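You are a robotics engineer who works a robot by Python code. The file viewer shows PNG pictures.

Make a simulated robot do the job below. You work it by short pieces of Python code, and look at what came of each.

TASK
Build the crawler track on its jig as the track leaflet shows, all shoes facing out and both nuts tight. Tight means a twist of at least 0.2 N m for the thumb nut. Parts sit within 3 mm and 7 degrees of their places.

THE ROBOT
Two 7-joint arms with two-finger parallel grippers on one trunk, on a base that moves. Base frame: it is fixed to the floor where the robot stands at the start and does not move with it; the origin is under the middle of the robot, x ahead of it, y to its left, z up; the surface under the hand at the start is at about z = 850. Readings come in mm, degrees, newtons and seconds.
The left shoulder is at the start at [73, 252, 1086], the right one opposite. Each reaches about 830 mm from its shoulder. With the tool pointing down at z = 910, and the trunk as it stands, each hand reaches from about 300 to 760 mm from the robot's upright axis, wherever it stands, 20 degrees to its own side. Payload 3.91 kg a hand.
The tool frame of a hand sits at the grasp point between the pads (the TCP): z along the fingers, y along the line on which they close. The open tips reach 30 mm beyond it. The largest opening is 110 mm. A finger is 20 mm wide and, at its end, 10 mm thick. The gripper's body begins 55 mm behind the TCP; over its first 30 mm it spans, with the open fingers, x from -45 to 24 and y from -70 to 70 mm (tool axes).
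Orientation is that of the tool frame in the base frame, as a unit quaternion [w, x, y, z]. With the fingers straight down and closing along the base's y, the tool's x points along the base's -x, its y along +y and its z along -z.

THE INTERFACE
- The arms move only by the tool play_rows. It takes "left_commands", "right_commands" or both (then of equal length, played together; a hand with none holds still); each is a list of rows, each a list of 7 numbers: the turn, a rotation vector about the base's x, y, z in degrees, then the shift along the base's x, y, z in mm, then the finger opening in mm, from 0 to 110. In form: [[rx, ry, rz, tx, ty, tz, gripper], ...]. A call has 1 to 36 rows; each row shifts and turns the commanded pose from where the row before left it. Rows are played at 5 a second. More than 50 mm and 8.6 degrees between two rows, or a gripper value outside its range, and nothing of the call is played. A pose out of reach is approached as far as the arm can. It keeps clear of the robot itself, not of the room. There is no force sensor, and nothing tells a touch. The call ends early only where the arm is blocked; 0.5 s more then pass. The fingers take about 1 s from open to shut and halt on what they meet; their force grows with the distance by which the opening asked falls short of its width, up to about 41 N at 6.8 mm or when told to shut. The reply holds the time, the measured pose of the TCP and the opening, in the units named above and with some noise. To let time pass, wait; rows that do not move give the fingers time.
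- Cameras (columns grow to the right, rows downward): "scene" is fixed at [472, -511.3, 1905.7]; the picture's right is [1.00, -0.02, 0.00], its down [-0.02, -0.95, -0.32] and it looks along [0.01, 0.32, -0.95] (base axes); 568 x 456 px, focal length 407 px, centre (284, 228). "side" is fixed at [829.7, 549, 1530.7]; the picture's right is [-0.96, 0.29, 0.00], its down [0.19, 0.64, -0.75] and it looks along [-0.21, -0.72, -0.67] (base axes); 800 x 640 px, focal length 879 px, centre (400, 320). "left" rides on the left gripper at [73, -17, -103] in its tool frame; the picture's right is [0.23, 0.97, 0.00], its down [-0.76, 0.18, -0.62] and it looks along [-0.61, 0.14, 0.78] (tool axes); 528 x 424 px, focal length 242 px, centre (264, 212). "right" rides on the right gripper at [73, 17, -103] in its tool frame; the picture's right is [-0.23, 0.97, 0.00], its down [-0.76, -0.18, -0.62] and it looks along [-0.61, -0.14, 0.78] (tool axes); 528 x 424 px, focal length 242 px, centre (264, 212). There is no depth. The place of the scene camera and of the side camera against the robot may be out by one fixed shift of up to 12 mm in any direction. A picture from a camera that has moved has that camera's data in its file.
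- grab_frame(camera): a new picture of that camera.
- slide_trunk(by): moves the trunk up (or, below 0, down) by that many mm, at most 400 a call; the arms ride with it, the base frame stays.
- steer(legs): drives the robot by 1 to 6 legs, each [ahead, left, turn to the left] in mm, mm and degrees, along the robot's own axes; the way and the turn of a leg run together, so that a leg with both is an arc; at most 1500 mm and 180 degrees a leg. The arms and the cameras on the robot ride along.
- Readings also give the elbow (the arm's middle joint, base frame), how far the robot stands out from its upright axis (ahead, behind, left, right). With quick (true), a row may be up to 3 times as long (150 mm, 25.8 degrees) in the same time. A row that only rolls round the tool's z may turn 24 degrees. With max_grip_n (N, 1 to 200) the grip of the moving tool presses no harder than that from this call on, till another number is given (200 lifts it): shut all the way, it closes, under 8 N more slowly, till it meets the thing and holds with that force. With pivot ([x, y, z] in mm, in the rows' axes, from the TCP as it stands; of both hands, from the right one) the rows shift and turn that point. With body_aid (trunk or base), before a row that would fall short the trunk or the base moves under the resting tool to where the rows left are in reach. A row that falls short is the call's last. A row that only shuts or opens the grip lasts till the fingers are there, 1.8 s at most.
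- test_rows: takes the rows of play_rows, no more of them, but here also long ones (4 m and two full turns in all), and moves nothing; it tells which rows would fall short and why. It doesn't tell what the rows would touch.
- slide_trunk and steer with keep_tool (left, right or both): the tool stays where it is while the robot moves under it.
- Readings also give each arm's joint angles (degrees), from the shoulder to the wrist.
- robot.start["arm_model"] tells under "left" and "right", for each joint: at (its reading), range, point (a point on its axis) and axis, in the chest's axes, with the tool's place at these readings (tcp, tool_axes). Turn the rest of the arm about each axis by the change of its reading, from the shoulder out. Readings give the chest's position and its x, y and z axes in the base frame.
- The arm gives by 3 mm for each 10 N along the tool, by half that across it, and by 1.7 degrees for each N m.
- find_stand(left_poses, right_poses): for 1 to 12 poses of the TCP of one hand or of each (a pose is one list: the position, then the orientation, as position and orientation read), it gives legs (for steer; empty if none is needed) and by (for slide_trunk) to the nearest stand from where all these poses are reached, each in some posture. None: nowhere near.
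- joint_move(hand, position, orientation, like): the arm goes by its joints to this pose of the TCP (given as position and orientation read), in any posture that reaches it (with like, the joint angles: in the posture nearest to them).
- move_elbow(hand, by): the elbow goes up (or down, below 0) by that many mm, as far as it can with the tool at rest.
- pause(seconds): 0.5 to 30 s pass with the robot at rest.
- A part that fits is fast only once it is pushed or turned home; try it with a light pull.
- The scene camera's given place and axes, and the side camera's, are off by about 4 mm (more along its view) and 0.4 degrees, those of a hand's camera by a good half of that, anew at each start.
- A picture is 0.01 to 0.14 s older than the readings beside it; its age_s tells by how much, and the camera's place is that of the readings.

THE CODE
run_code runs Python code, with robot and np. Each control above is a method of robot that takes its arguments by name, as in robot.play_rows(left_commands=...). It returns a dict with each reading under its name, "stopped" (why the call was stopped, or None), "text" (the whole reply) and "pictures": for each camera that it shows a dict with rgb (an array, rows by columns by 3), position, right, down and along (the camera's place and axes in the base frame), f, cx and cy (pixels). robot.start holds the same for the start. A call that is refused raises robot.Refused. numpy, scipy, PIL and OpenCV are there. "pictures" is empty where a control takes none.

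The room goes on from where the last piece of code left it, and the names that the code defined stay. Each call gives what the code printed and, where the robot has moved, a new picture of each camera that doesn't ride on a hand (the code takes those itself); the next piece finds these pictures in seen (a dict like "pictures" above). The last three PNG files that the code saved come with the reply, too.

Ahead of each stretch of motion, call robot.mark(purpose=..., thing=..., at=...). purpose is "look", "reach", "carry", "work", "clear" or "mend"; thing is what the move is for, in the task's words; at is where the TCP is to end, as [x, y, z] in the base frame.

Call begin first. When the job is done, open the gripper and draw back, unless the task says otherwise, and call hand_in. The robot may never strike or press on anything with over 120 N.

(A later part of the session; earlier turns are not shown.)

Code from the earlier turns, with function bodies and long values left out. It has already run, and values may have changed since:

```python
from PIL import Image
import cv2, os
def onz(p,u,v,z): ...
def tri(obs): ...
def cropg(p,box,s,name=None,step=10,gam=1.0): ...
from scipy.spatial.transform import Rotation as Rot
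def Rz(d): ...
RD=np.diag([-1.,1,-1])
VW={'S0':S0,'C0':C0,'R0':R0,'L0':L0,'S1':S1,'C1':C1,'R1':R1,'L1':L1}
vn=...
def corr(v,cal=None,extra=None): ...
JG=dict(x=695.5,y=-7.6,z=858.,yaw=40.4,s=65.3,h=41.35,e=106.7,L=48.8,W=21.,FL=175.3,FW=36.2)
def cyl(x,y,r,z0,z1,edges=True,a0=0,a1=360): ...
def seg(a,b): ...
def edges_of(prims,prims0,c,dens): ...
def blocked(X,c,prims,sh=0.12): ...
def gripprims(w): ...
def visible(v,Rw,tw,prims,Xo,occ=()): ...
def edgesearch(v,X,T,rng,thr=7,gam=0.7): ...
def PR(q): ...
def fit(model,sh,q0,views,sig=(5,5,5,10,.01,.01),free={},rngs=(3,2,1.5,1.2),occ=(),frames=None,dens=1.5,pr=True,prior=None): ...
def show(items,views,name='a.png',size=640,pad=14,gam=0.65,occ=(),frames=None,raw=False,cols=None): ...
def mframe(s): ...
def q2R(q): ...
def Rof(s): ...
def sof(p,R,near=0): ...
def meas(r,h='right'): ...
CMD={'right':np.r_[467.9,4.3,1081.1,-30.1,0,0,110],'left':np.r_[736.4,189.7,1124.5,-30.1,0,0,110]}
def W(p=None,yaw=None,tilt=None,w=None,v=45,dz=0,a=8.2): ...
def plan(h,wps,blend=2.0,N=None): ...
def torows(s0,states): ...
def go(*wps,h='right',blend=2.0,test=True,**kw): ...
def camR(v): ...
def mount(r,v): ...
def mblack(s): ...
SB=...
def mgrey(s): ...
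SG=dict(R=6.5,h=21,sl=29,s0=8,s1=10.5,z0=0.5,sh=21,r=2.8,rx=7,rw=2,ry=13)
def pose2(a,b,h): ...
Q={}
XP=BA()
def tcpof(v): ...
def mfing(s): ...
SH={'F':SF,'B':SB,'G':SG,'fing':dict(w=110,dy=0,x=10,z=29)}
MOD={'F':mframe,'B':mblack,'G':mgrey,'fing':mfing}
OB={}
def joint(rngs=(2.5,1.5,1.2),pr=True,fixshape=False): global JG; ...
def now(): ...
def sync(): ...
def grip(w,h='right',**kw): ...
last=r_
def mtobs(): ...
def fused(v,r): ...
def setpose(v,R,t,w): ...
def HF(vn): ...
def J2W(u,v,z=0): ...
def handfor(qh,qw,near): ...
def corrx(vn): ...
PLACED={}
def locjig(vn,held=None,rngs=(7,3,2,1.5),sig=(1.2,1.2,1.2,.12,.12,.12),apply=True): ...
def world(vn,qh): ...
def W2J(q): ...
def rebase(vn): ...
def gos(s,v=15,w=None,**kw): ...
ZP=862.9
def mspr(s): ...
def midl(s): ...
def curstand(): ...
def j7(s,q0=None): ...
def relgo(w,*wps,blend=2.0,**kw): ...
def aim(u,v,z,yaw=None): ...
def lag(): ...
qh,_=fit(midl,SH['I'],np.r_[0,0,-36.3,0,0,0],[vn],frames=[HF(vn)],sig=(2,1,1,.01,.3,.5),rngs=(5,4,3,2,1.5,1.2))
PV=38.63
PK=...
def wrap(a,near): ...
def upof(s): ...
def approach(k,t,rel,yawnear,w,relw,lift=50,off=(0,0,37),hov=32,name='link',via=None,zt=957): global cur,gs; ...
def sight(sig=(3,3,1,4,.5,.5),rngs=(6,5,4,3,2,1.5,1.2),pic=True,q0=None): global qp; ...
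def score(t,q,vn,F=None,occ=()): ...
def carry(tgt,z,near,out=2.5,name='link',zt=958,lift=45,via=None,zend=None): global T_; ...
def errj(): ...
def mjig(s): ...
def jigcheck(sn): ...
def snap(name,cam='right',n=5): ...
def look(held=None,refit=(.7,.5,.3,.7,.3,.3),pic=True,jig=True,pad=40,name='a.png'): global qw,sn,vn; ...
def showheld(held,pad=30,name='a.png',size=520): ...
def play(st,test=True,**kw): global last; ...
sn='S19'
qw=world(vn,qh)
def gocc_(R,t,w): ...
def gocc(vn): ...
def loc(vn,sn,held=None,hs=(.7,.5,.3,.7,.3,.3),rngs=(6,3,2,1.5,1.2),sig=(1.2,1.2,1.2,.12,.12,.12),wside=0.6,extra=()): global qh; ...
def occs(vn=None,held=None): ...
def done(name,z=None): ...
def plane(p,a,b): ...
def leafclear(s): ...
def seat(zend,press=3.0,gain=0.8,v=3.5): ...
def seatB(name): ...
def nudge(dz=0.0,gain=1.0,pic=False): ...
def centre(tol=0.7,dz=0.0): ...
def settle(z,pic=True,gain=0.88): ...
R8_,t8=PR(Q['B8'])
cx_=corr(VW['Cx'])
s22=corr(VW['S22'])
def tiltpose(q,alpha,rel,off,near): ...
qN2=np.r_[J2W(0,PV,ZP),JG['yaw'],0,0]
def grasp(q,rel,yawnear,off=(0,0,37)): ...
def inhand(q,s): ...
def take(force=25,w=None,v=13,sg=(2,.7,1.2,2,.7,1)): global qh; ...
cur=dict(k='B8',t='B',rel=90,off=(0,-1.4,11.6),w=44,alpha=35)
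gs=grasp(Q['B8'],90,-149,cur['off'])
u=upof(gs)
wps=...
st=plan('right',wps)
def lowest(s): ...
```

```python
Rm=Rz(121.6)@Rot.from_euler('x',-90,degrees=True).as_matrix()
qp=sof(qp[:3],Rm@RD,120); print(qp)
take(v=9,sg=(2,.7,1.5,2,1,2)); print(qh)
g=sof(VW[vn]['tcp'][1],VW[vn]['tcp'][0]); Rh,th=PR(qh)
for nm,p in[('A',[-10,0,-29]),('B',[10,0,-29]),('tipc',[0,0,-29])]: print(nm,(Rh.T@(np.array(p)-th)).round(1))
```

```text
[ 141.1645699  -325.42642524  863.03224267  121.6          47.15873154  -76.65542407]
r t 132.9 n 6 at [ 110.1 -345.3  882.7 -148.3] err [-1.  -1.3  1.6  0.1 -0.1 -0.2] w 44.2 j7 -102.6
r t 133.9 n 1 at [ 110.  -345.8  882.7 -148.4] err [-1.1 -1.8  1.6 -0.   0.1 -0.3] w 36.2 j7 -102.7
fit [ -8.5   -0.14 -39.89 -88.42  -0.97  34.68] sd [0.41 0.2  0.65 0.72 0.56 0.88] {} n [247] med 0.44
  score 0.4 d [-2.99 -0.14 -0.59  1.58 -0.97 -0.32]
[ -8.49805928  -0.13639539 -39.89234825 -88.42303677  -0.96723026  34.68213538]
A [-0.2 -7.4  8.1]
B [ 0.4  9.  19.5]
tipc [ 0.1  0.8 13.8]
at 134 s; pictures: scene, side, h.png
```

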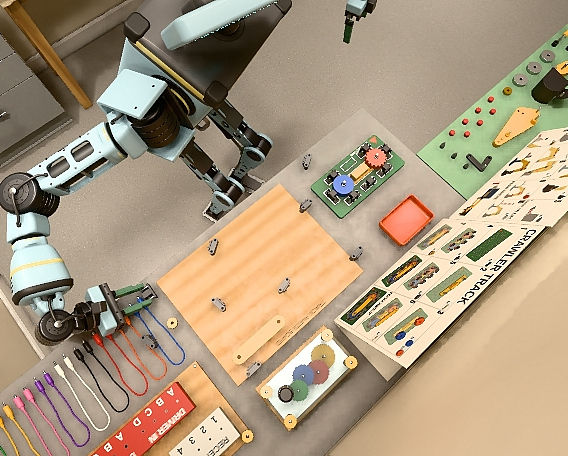

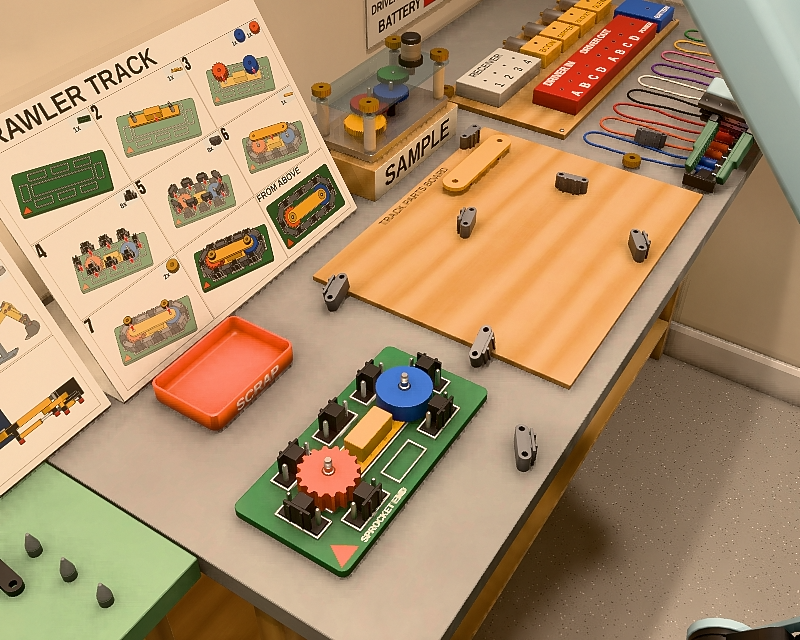

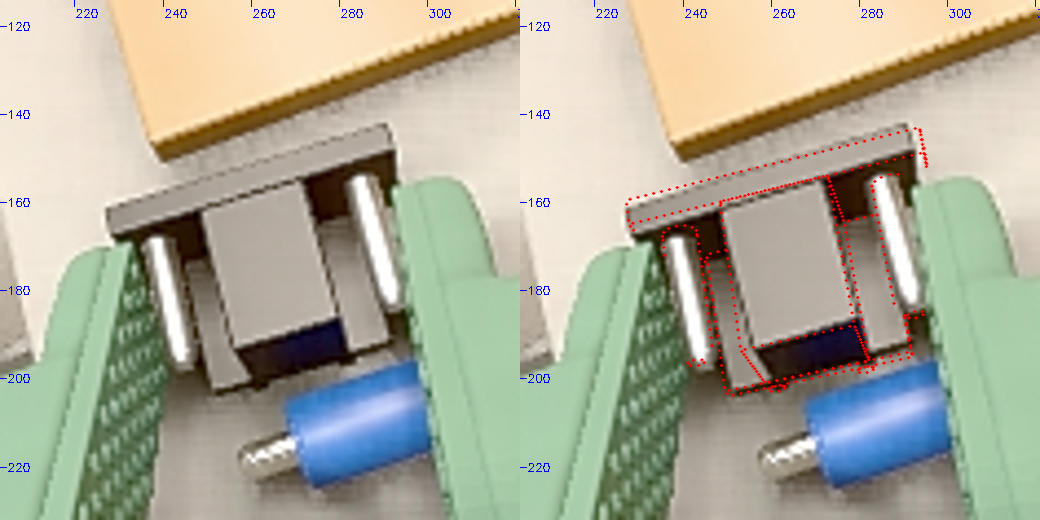

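```python
def mfit(t,q0,vn,sig,n=24,spread=(1.5,.7,1.5,3,3,3),F='hand',seed=0,occ=()):
    rg=np.random.default_rng(seed); res=[]; fr=[HF(vn)] if F=='hand' else None
    for i in range(n):
        q,_=fit(MOD[t],SH[t],q0+rg.normal(size=6)*spread*(i>0),[vn],frames=fr,sig=sig,rngs=(3,2,1.5,1.2),pr=False,prior=q0,occ=occ); res.append((score(t,q,vn,fr[0] if fr else None,occ),q))
    res.sort(key=lambda a:-a[0])
    for s_,q in res[:3]: print(round(s_,3),q.round(2))
    return res[0][1]
qh=mfit('B',qh,vn,(4,2,3,6,6,6))
Rh,th=PR(qh); print(Rh.round(3))
for nm,p in[('A',[-10,0,-29]),('B',[10,0,-29]),('tipc',[0,0,-29])]: print(nm,(Rh.T@(np.array(p)-th)).round(1))
print(PR(world(vn,qh))[0].round(3),world(vn,qh)[:3].round(1))
show([(mblack,SB,qh)],[vn],'h.png',frames=[HF(vn)],raw=True,pad=14,size=680)
```

```text
0.541 [ -6.76  -1.52 -43.1  -87.48  -4.58  34.79]
0.54 [ -6.49  -1.69 -43.54 -89.88  -6.23  34.56]
0.54 [ -6.38  -1.63 -43.71 -89.46  -5.96  34.48]
[[ 0.06   0.819  0.57 ]
 [-0.997  0.02   0.075]
 [ 0.05  -0.573  0.818]]
A [ -1.  -10.7   9.8]
B [ 0.2  5.7 21.2]
tipc [-0.4 -2.5 15.5]
[[-0.586  0.015 -0.81 ]
 [ 0.81  -0.016 -0.586]
 [-0.022 -1.    -0.003]] [ 142.6 -324.2  864.1]
at 134 s; pictures: h.png
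```

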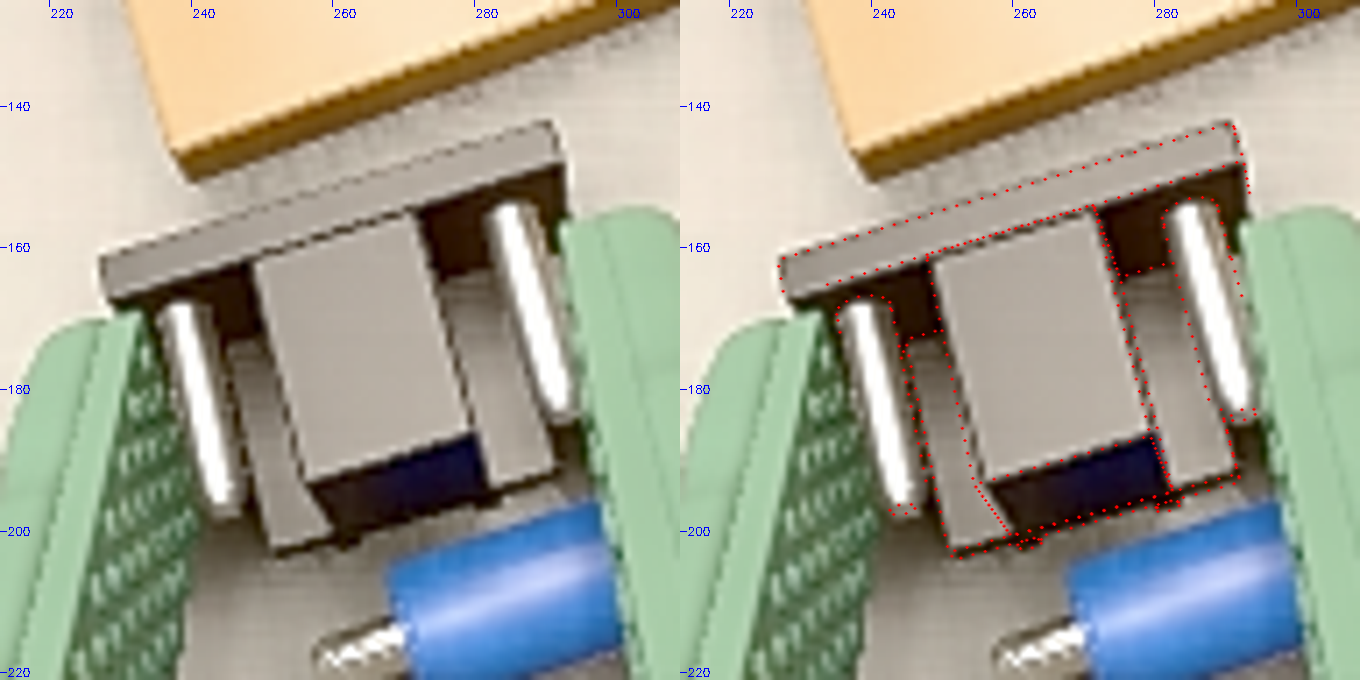

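```python
robot.mark(purpose='carry',thing='black link',at=[687,16,899])
go(W(CMD['right'][:3]+[6,4,12],v=8),W(CMD['right'][:3]+[25,15,50],v=18))
look(jig=False)
qh=mfit('B',qh,vn,(4,2,3,6,6,6))
Rh,th=PR(qh); print(Rh.round(3))
for nm,p in[('A',[-10,0,-29]),('B',[10,0,-29]),('tipc',[0,0,-29])]: print(nm,(Rh.T@(np.array(p)-th)).round(1))
show([(mblack,SB,qh)],[vn],'h.png',frames=[HF(vn)],raw=True,pad=14,size=600)
```

```text
r t 135.7 n 7 at [ 136.2 -331.   931.  -148.3] err [ 0.1 -2.  -0.1  0.1 -0.  -0.1] w 36.2 j7 -93.2
0.567 [ -6.59  -1.76 -43.93 -90.13  -6.23  35.44]
0.566 [ -6.59  -1.77 -43.93 -90.22  -6.25  35.45]
0.566 [ -6.58  -1.76 -43.95 -90.2   -6.23  35.46]
[[ 0.031  0.815  0.579]
 [-0.994 -0.035  0.102]
 [ 0.103 -0.578  0.809]]
A [ -0.3 -11.5  10.3]
B [ 0.3  4.8 21.9]
tipc [-0.  -3.3 16.1]
at 136 s; pictures: scene, side, h.png
```

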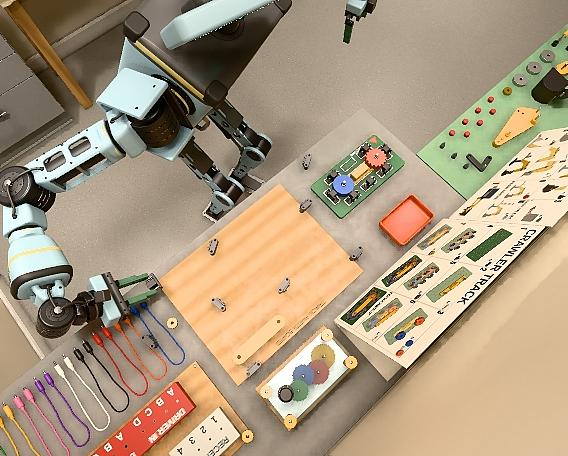

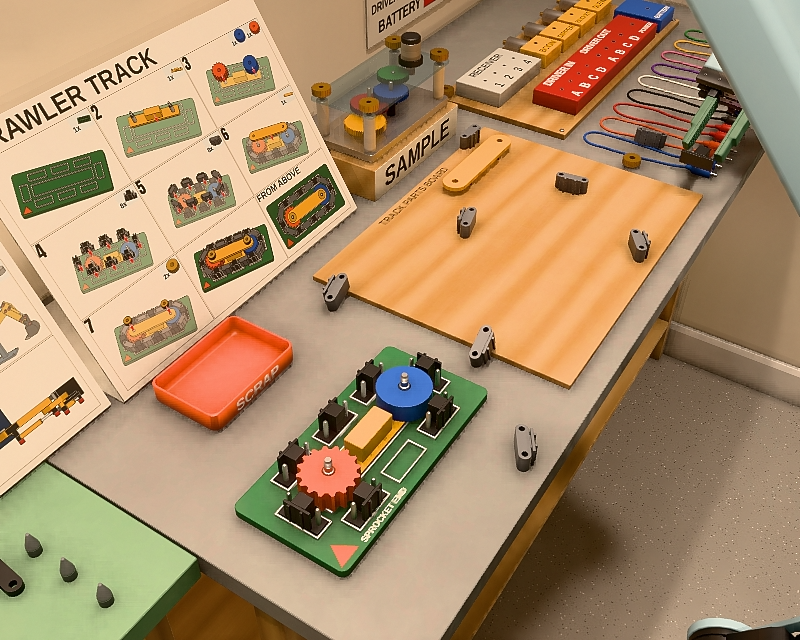

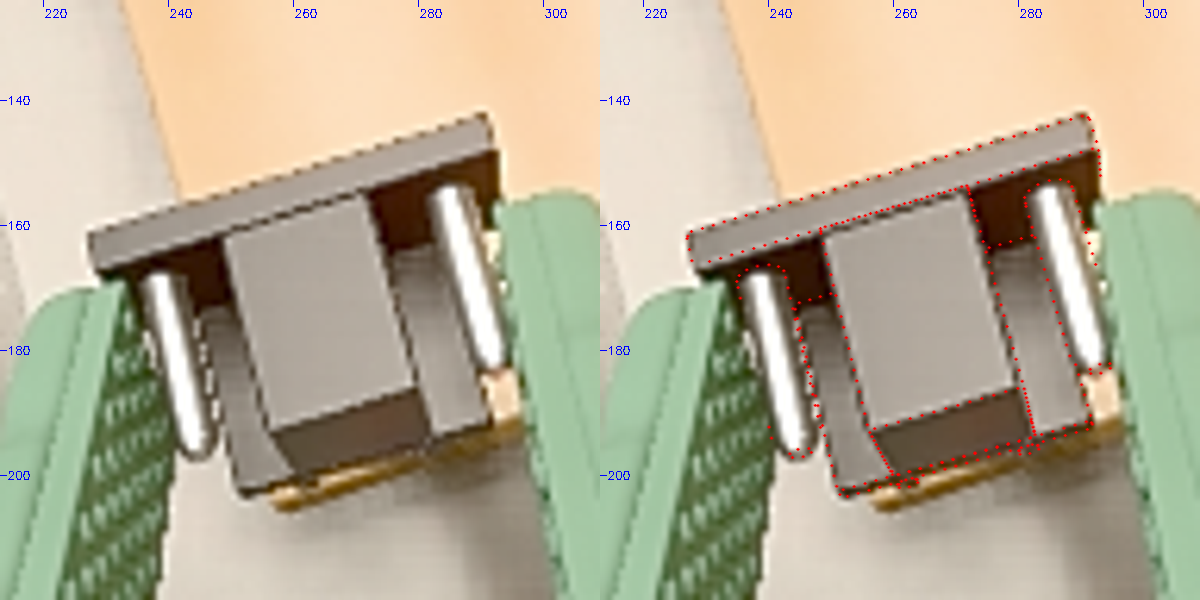

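```python
T_=PK['N2']; tg=handfor(qh,np.r_[J2W(0,PV+5,884),JG['yaw'],0,0],-230); print(tg.round(1),j7(tg))
wps=[W([250,-260,975],-160,[29,-30],v=35),W([560,-45,985],-215,[26,10]),W(np.r_[tg[:2]+[-4,4],968],tg[3],tg[4:6],v=35),W(tg[:3],v=14)]
st=plan('right',wps)
def lowpart(s):
    H=Rof(s)@RD;R,t=PR(qh); C=np.array([[x,y,z] for x in(-22,22) for y in(-7,13) for z in(0,27)])@R.T+t; return (C@H.T+s[:3])[:,2].min()
print(np.round([lowest(s) for s in st]),np.round([lowpart(s) for s in st]))
go(*wps); print(last['right_joint angles'],last['right_elbow'])
look('B',refit=(1.5,1,2,2,2,2),pad=30); print(errj().round(2))
cropg(VW[vn],(60,0,470,270),2.5,'b.png',step=20)
```

```text
[ 687.5   19.7  923.5 -229.5   22.9   27.8] (array([ 124,    3, -100,   54,  -50,  103,   71]), np.float64(0.0), array([ 475., -125., 1103.]))
[908. 913. 921. 929. 935. 936. 935. 935. 936. 939. 940. 941. 944. 945. 944. 942. 939. 930. 917. 904. 894. 890.] [899. 904. 912. 919. 925. 925. 924. 923. 923. 924. 926. 928. 931. 932. 931. 930. 929. 923. 911. 898. 888. 884.]
Traceback (most recent call last):
  File "code67", line 8, in <module>
    go(*wps); print(last['right_joint angles'],last['right_elbow'])
    ~~^^^^^^
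  File "code16", line 47, in go
    def go(*wps,h='right',blend=2.0,test=True,**kw): return play({h:plan(h,wps,blend)},test,**kw)
                                                            ~~~~^^^^^^^^^^^^^^^^^^^^^^^^^^^^^^^^^
  File "code45", line 80, in play
    r=robot.play_rows(**args,**kw)
Refused: row 7 steps farther than a row can; nothing moved
at 136 s; pictures: scene, side
```

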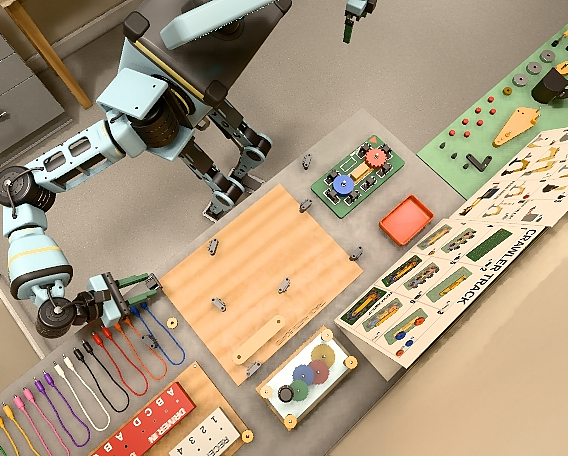

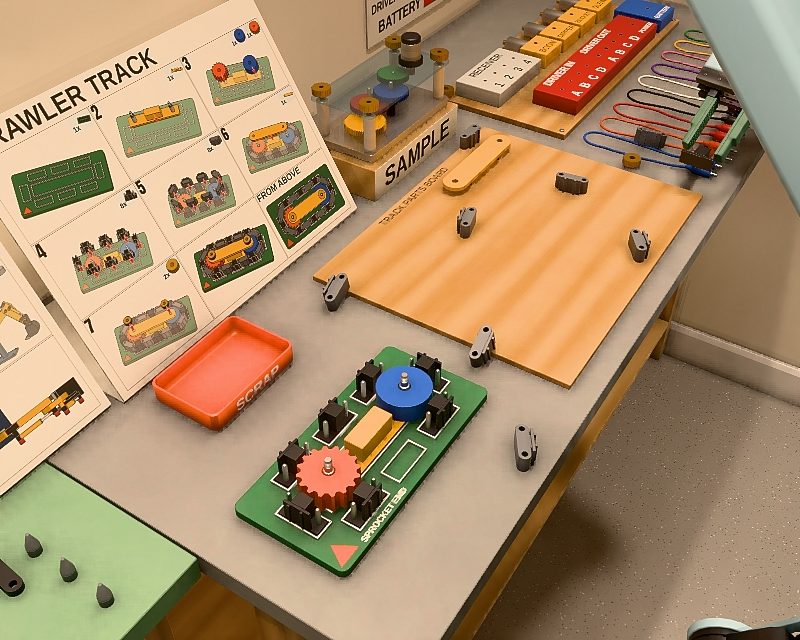

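```python
for k in wps: k['a']=6.8
print(max(np.linalg.norm(r_[:3]) for r_ in torows(CMD['right'],plan('right',wps))))
go(*wps); print(last['right_joint angles'],last['right_elbow'])
look('B',refit=(1.5,1,2,2,2,2),pad=30); print(errj().round(2))
cropg(VW[vn],(60,0,470,270),2.5,'b.png',step=20)
```

```text
7.240921611344098
r t 140.9 n 24 at [ 686.8   18.4  924.7 -229.4] err [-0.7 -1.3  1.2  0.1 -0.1  0. ] w 36.2 j7 73.2
[121.1, 3.8, -91.4, 53.1, -57.5, 106.9, 73.2] [473.4, -128.6, 1083.1]
R57 loc d [-0.2 -0.7 -0.2] sd [0.09 0.12 0.11]  lines:22/0.13 stat:1351/0.32 held:299/0.24 side:226/0.30 | st-cmd [ 0.09 -1.53  0.8   0.11 -0.09 -0.06] | qh [ -6.4   -1.73 -44.18 -89.02  -6.15  34.71]
[ -0.97   4.01 884.68   1.2    0.46   0.43]
at 141 s; pictures: scene, side, a.png, b.png
```

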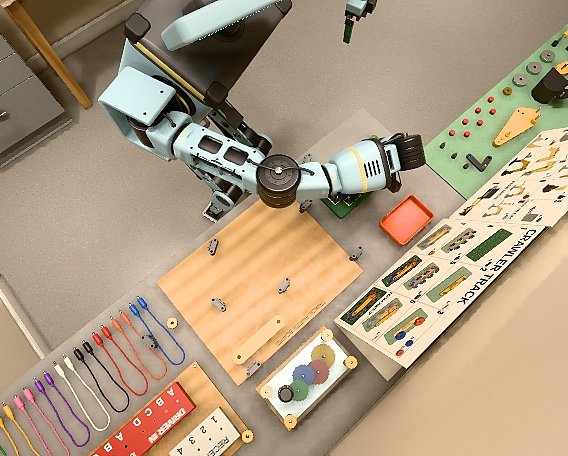

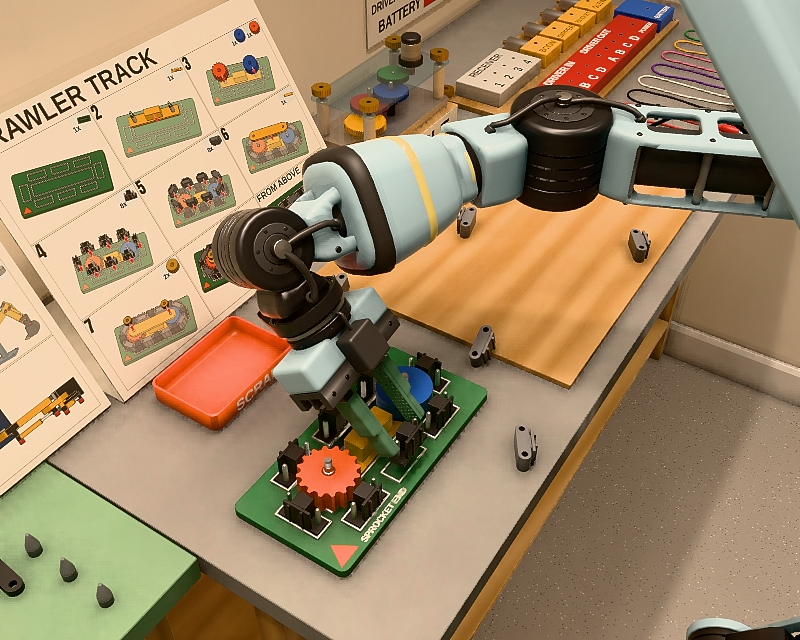

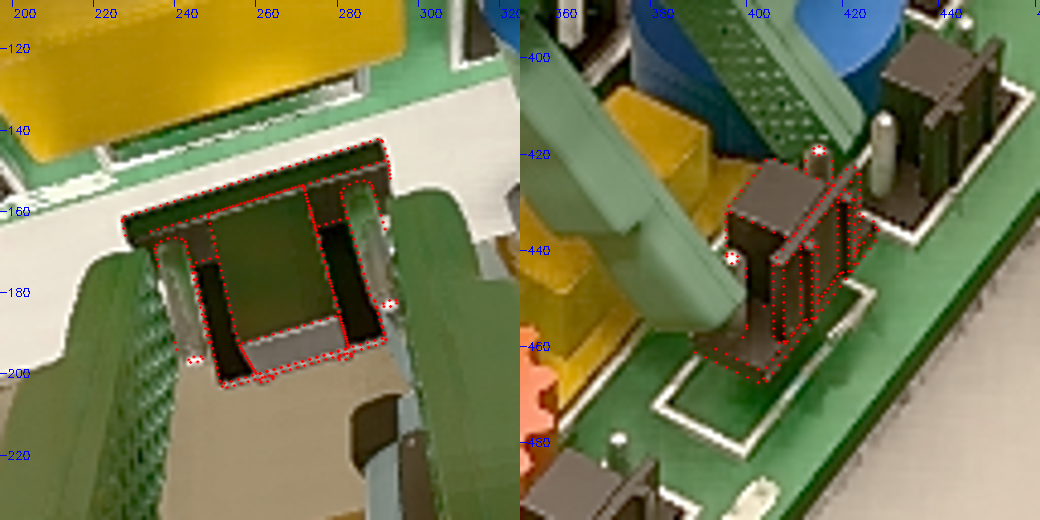

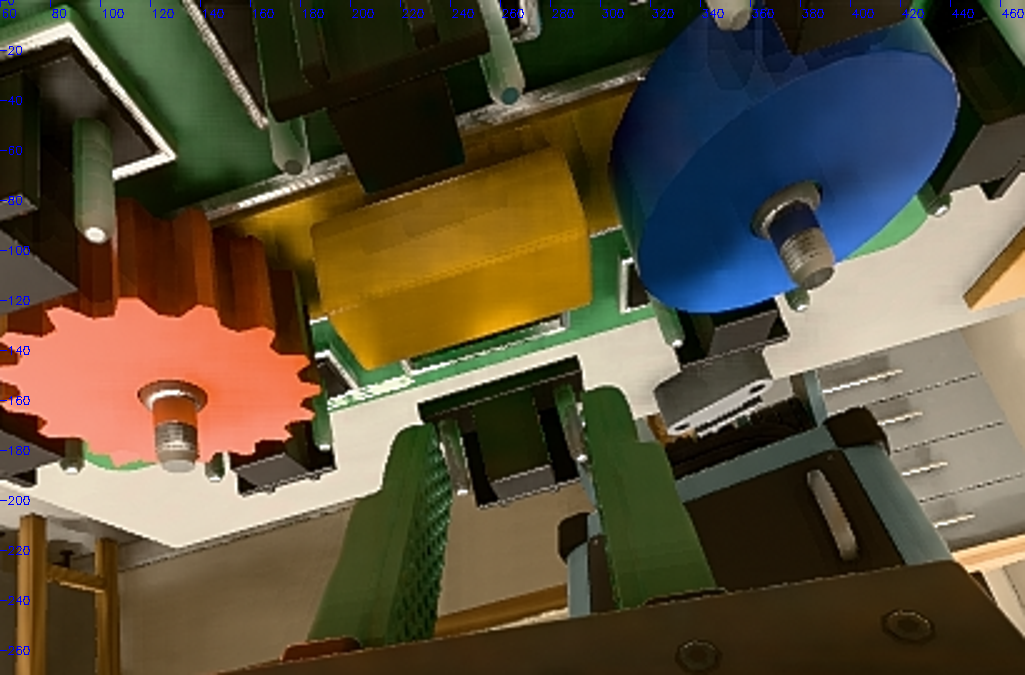

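```python
def sdf(X,prims):
    d=np.full(len(X),1e9)
    for p in prims:
        if p[0]=='box': q=np.abs(X-(p[1]+p[2])/2)-(p[2]-p[1])/2
        elif p[0]=='cyl': q=np.c_[np.hypot(X[:,0]-p[1],X[:,1]-p[2])-p[3],np.abs(X[:,2]-(p[4]+p[5])/2)-(p[5]-p[4])/2]
        else: continue
        d=np.minimum(d,np.linalg.norm(np.maximum(q,0),axis=1)+np.minimum(q.max(1),0))
    return d
def fingerpts(w):
    Pp=[]
    for s in(-1,1):
        for z in np.arange(29.5,-55,-1.5):
            t=10 if z>10.5 else 16
            Pp+=[[x,s*(w/2+y),z] for x in np.linspace(-10,10,9) for y in(0,t/2,t)]
    Pp+=[[x,y,-55] for x in np.arange(-45,26,7) for y in np.arange(-72,73,6)]
    return np.array(Pp)
def clear(s,w,skip=(),top=4):
    X=fingerpts(w)@Rof(s).T+s[:3]; o={}
    for k,(t,q) in PLACED.items():
        if k in skip: continue
        R,tt=PR(q); pm=MOD[t](SH[t]) if t!='S' else [cyl(0,0,29.7,0,22)]; o[k]=round(float(sdf((X-tt)@R,pm).min()),1)
    return sorted(o.items(),key=lambda a:a[1])[:top]
s=aim(0,PV,ZP,0); print(s.round(1),clear(s,36.2),clear(s,42))
rebase(vn); s=aim(0,PV+.3,869,0)
go(W(s[:3]+[0,0,5],s[3],s[4:6],v=5),W(s[:3],v=3),blend=1.5); look('B',refit=(1,.7,1,1.5,1.5,1.5),pad=30); print(errj().round(2))
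```

```text
[ 690.3   15.8  902.8 -230.6   22.9   26.8] [('S', 1.5), ('F', 3.6), ('I', 7.5), ('bN3', 15.2)] [('S', -0.7), ('F', 3.5), ('I', 5.5), ('bN3', 13.1)]
r t 142.4 n 6 at [ 690.3   14.9  909.1 -230.7] err [ 0.2 -1.1  0.2 -0.1  0.   0.2] w 36.2 j7 72.9
R58 loc d [ 0.2  0.3 -0. ] sd [0.09 0.11 0.12]  lines:6/0.17 stat:1451/0.34 held:206/0.19 side:225/0.31 | st-cmd [ 0.57 -0.22  0.27 -0.06  0.11  0.17] | qh [ -6.41  -1.83 -44.31 -88.47  -5.75  34.84]
[  0.33  -0.05 869.22   0.63  -0.24   0.4 ]
at 142 s; pictures: scene, side, a.png
```

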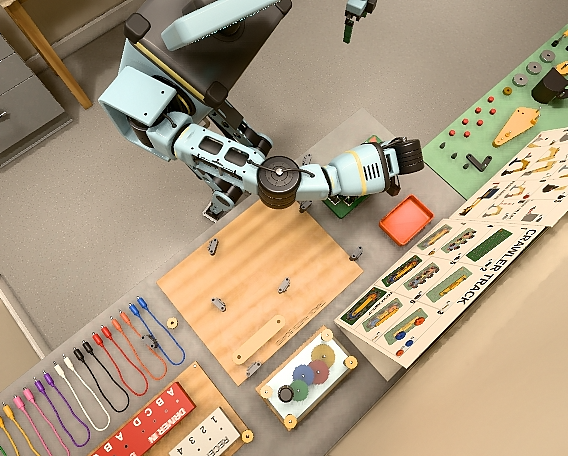

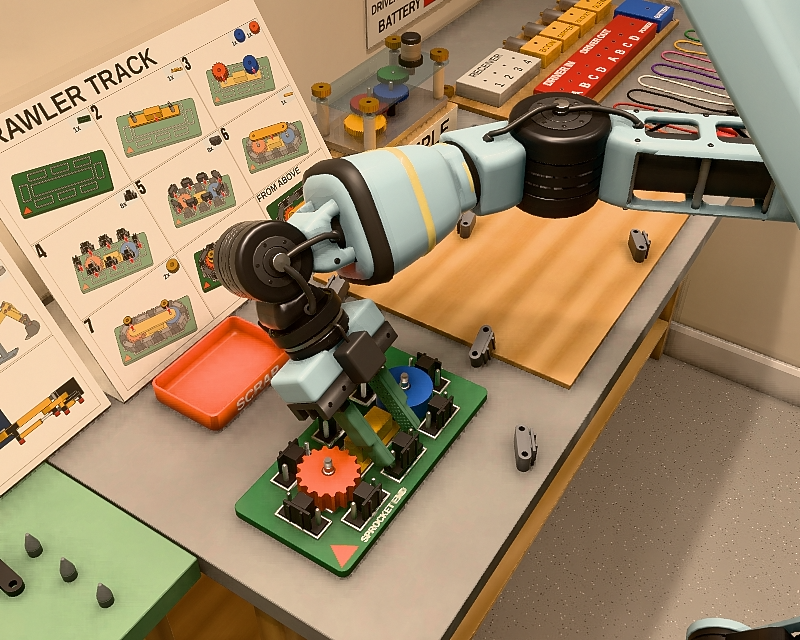

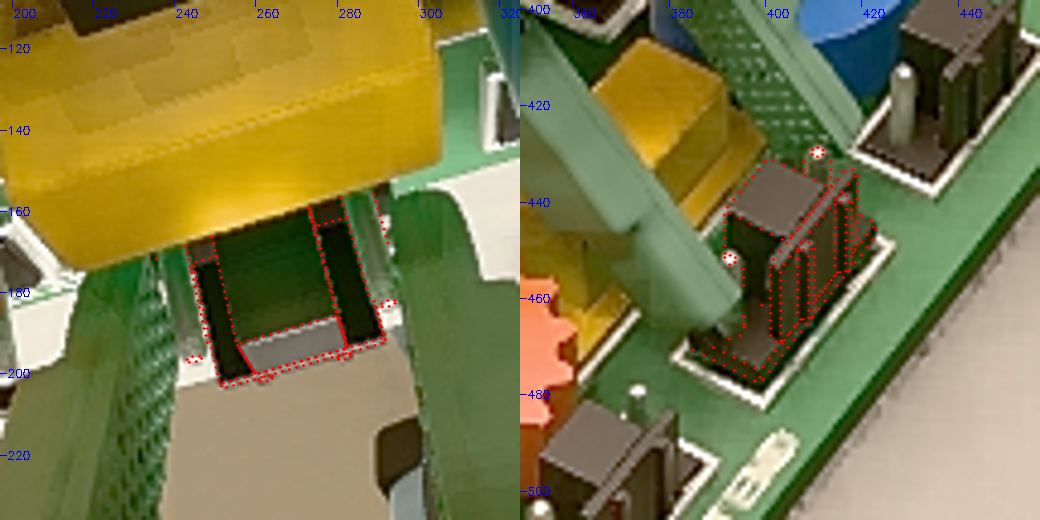

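```python
robot.mark(purpose='work',thing='black link',at=[690,15.8,903])
rebase(vn); s=aim(0,PV,qw[2],0)
go(W(s[:3]-[0,0,.7],s[3],s[4:6],v=1.5),W(s[:3]-[0,0,qw[2]-ZP+0.2],v=2.5),blend=1); look('B',refit=(1,.7,1,1.5,1.5,1.5),pad=30); print(errj().round(2))
print(clear(VW[vn]['st'],36.2),clear(VW[vn]['st'],41))
```

```text
r t 143.6 n 5 at [ 688.4   16.5  903.9 -231.2] err [-1.6  1.2  1.2 -0.  -0.1 -0.1] w 36.1 j7 73.0
R59 loc d [ 0.2 -1.  -1.1] sd [0.09 0.1  0.12]  lines:6/0.23 stat:1443/0.37 held:167/0.23 side:227/0.28 | st-cmd [-0.88  0.37  0.51  0.08 -0.14 -0.13] | qh [ -6.06  -1.85 -44.38 -88.51  -5.74  34.4 ]
[ -0.38   1.05 863.29   0.01   0.23   0.12]
[('S', 2.7), ('F', 4.2), ('I', 7.3), ('bN3', 16.0)] [('S', 0.7), ('F', 4.2), ('I', 5.6), ('bN1', 14.2)]
at 144 s; pictures: scene, side, a.png
```

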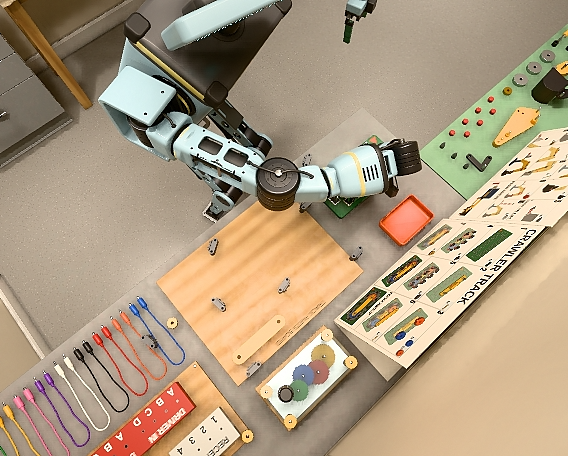

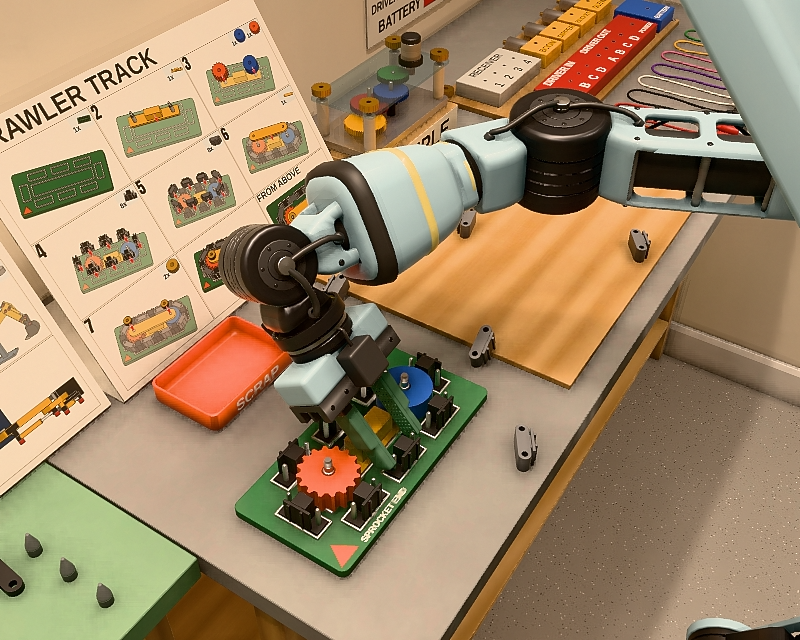

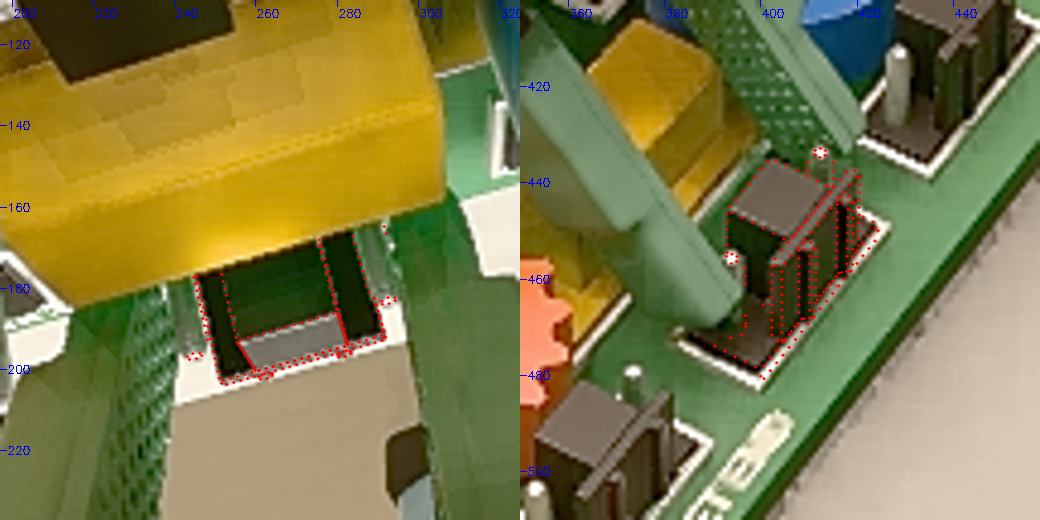

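```python
done('bN2',ZP+.1)
snap('Cy','scene',6)
s22=corr(VW['S22']); cx_=corr(VW['Cx'])
a=cropg(VW['S22'],(445,195,495,245),10,gam=.7); b=cropg(VW['S22'],(312,265,362,315),10,gam=.7); c=cropg(VW['S22'],(625,112,675,162),10,gam=.7)
d=cropg(VW['Cx'],(272,272,297,297),20,step=5,gam=.9); e=cropg(VW['Cx'],(343,242,368,267),20,step=5,gam=.9); f_=cropg(VW['Cx'],(137,328,162,353),20,step=5,gam=.9)
Image.fromarray(np.vstack([np.hstack([a,b,c]),np.hstack([d,e,f_])])).save('a.png')
```

```text
at 144 s; pictures: a.png
```

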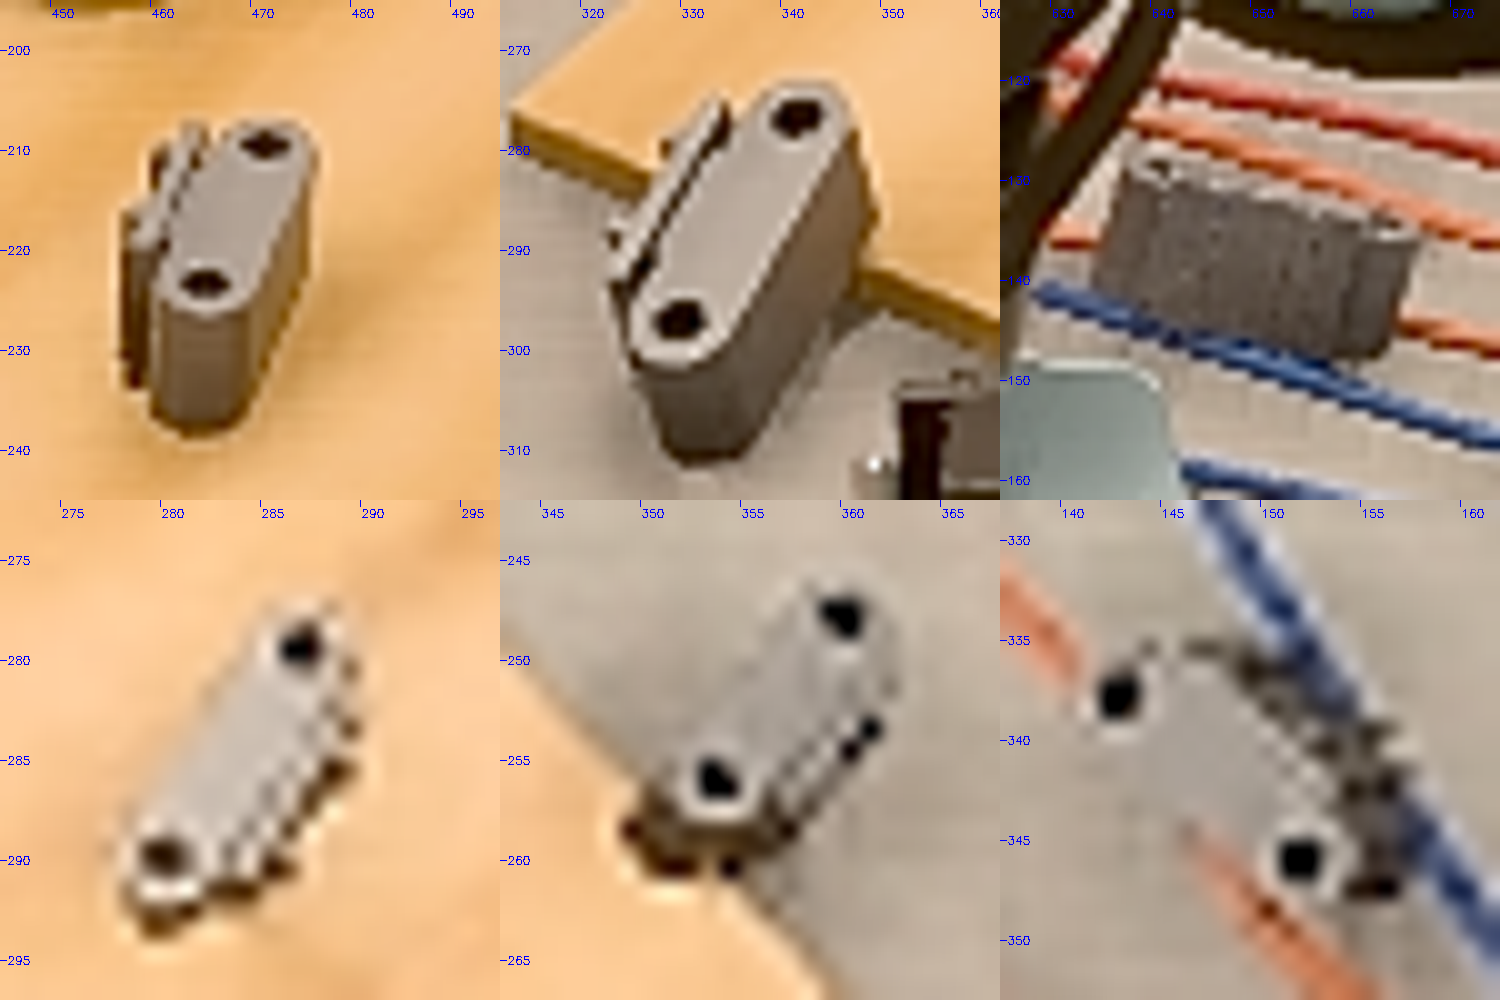

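```python
def T2(a,b): X,e=tri([(s22,*a),(cx_,*b)]); return X
g4=(T2((465.5,223.3),(287,279.3)),T2((471.4,209.4),(280.2,289.9))); g3=(T2((329.9,297),(360,247.8)),T2((341.7,276.6),(353.8,256))); g8=(T2((663,135),(142.9,337.7)),T2((641,128.4),(152,346)))
print(np.round([g4,g3,g8],1))
Q['G4']=pose2(*g4,19.5);Q['G3']=pose2(*g3,19.5);Q['G8']=pose2(*g8,19.5)
for k in('G1','G6','G7'): Q[k]=OB[k]['q'].copy()
Q['G5']=pose2(XP['G5b'],XP['G5a'],19.5);Q['G2']=pose2(XP['G2b'],XP['G2a'],19.5)
def mfitv(t,q0,views,sig,n=12,spread=(1,1,1,3,3,3),seed=0):
    rg=np.random.default_rng(seed); res=[]
    for i in range(n):
        q,_=fit(MOD[t],SH[t],q0+rg.normal(size=6)*spread*(i>0),views,sig=sig,pr=False,prior=q0); res.append((sum(score(t,q,v) for v in views),q))
    res.sort(key=lambda a:-a[0]); print(round(res[0][0],2),res[0][1].round(1)); return res[0][1]
Q['G4']=mfitv('G',np.r_[Q['G4'][:2],858.5,Q['G4'][3],0,0],['S22','Cx'],(2,2,.2,3,.01,.01),spread=(1,1,0,3,0,0))
Q['G5']=mfitv('G',np.r_[Q['G5'][:2],858.5,Q['G5'][3],0,0],['S22','Cx','R0'],(2,2,.2,3,.01,.01),spread=(1,1,0,3,0,0))
Q['G3']=mfitv('G',Q['G3'],['S22','Cx'],(2,2,2,4,5,5))
Q['G2']=mfitv('G',Q['G2'],['S22','R1'],(2,2,2,4,5,5))
R_=Rz(Q['G8'][3])@Rot.from_euler('x',15,degrees=True).as_matrix(); q=sof((g8[0]+g8[1])/2-R_@[0,0,19.5],R_@RD,-40)
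Q['G8']=mfitv('G',q,['S22','Cx'],(2,2,2,4,10,10),n=20,spread=(1,1,1,3,5,5))
ims=[]
for k,vs in[('G4',['S22']),('G5',['S22']),('G3',['S22','Cx']),('G2',['S22','R1']),('G8',['S22','Cx'])]:
    print(k,PR(Q[k])[0][2].round(2))
    for n in vs: show([(mgrey,SG,Q[k])],[n],'t.png',size=360,pad=5); ims.append(np.array(Image.open('t.png')))
os.remove('t.png'); Image.fromarray(np.vstack([np.hstack(ims[:4]),np.hstack(ims[4:])])).save('a.png')
```

```text
[[[ 491.3 -302.8  877.7]
  [ 473.4 -329.9  877.4]]

 [[ 687.1 -219.3  871. ]
  [ 667.3 -243.3  878. ]]

 [[ 131.2 -442.3  867.5]
  [ 156.9 -462.8  871.5]]]
0.95 [ 482.5 -315.8  858.5 -124.2    0.     0. ]
1.45 [ 406.9 -518.6  858.4   42.5   -0.    -0. ]
1.03 [ 673.9 -234.1  855.3 -130.1   -8.2    9.3]
0.87 [545.1 -98.  857.5  46.7 -12.1  13.5]
0.83 [ 148.3 -448.7  851.8  -38.5   11.6  -12.1]
G4 [ 0. -0.  1.]
G5 [ 0. -0.  1.]
G3 [ 0.21 -0.03  0.98]
G2 [-0.31  0.03  0.95]
G8 [0.04 0.29 0.96]
at 144 s; pictures: a.png
```

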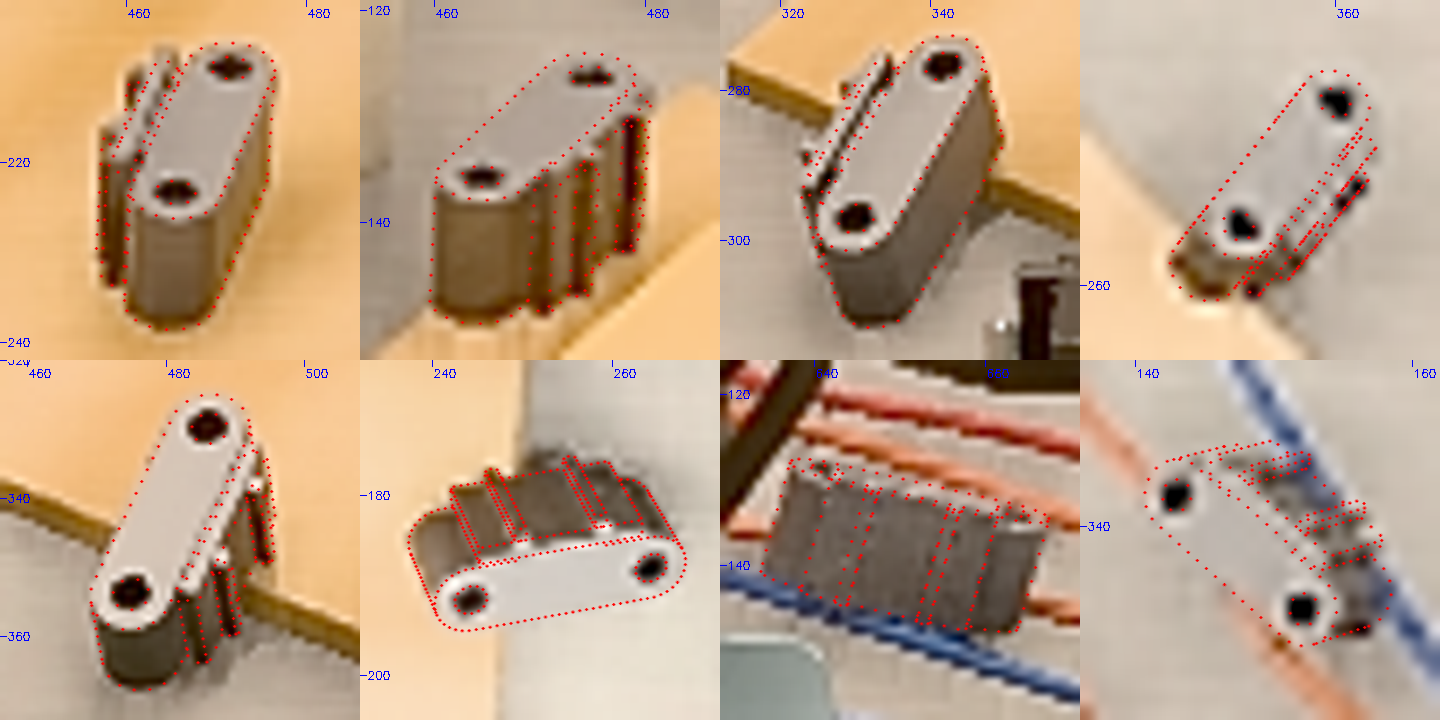

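```python
def approach(k,t,rel,yawnear,w,relw,lift=50,off=(0,0,37),hov=30,name='link',via=None,zt=957,first=None,a=8.2):
    global gs,cur
    cur=dict(k=k,t=t,rel=rel,off=off,w=w); gs=grasp(Q[k],rel,yawnear,off); u=upof(gs)
    print('IK',j7(gs))
    robot.mark(purpose='reach',thing=name,at=[float(x) for x in gs[:3]])
    p0=CMD['right'][:3]; top=gs[:3]+u*(hov+20); d=top[:2]-p0[:2]; d=d/np.linalg.norm(d)
    wps=(first or [W(dz=lift,v=20)])+(via or [])+[W(np.r_[top[:2]-d*20,max(zt,top[2]+4)],gs[3],gs[4:6],w=w,a=a),W(top,v=28),W(gs[:3]+u*hov,v=16)]
    if relw is None: go(*wps)
    else: relgo(relw,*wps)
def refitB(views,keys=None,sig=(.6,.6,.01,1.2,.01,.01),held=None,update=True):
    for k,(t,q) in list(PLACED.items()):
        if t!='B' or (keys and k not in keys): continue
        oc=[o for kk,o in zip(list(PLACED)+['slab'],occs()) if kk!=k]+gocc(vn)+([(*PR(qw),MOD[held](SH[held]))] if held else [])
        q2,_=fit(mblack,SB,q,views,sig=sig,rngs=(2,1.5,1.2),occ=oc,pr=False); n=[len(o[0]) for o in fit.ob]
        e=W2J(q2); print(k,(e[:2]-PK[k[1:]][:2]).round(2),round(wrap(e[3]-PK[k[1:]][2],0),1),'d',(W2J(q2)-W2J(q))[[0,1,3]].round(2),n,fit.sd[[0,1,3]].round(2))
        if update: PLACED[k]=(t,q2)
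p=CMD['right'][:3].copy(); u=upof(CMD['right'])
approach('G2','G',180,-135,31,41,off=(2.5,3.25,36.5),name='grey link',first=[W(p+u*14,v=6),W(p+u*30+[0,0,38],v=18)],zt=965,a=7.2)
sight(sig=(3,3,1.5,4,2,2))
refitB([sn],update=False)
cropg(VW[sn],(265,340,475,545),5,'b.png',step=0,gam=.65)
```

```text
IK (array([ 132,   31, -106,  108,  -83,   95,   -1]), np.float64(0.0), array([ 365., -240., 1138.]))
r t 149.9 n 26 at [ 557.8  -80.5  919.8 -133.2] err [-2.  -0.3 -0.2  0.1 -0.1 -0.2] w 31.0 j7 -1.8
fit [545.11 -99.37 857.59  47.93 -12.49  12.53] sd [0.5  0.43 0.66 0.4  0.68 0.64] {} n [248] med 0.26
  moved by [ 0.03 -1.41  0.08  1.26 -0.44 -0.98] score 0.47
bS [-0.18 -0.01] 0.6 d [-0.1  -0.31  0.09] [215] [0.11 0.15 0.49]
bI [ 0.05 -0.08] -0.1 d [-0.2   0.11  0.25] [99] [0.17 0.28 0.76]
bF1 [ 0.37 -0.27] -0.2 d [-0.1  -0.5  -0.19] [157] [0.15 0.23 0.63]
bF2 [ 0.21 -0.43] 0.0 d [  -0.24   -0.31 -359.94] [187] [0.13 0.19 0.54]
bF3 [-0.44 -0.13] -0.6 d [-0.16 -0.44 -0.22] [162] [0.12 0.17 0.53]
bN3 [-0.01  0.23] -0.2 d [-0.16 -0.2   0.04] [228] [0.13 0.17 0.57]
bN1 [ 0.02 -0.22] -0.3 d [-0.17 -0.23 -0.11] [208] [0.18 0.22 0.64]
bN2 [-0.51  0.54] 0.2 d [-0.13 -0.51  0.18] [222] [0.14 0.2  0.63]
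at 150 s; pictures: scene, side, a.png, b.png
```

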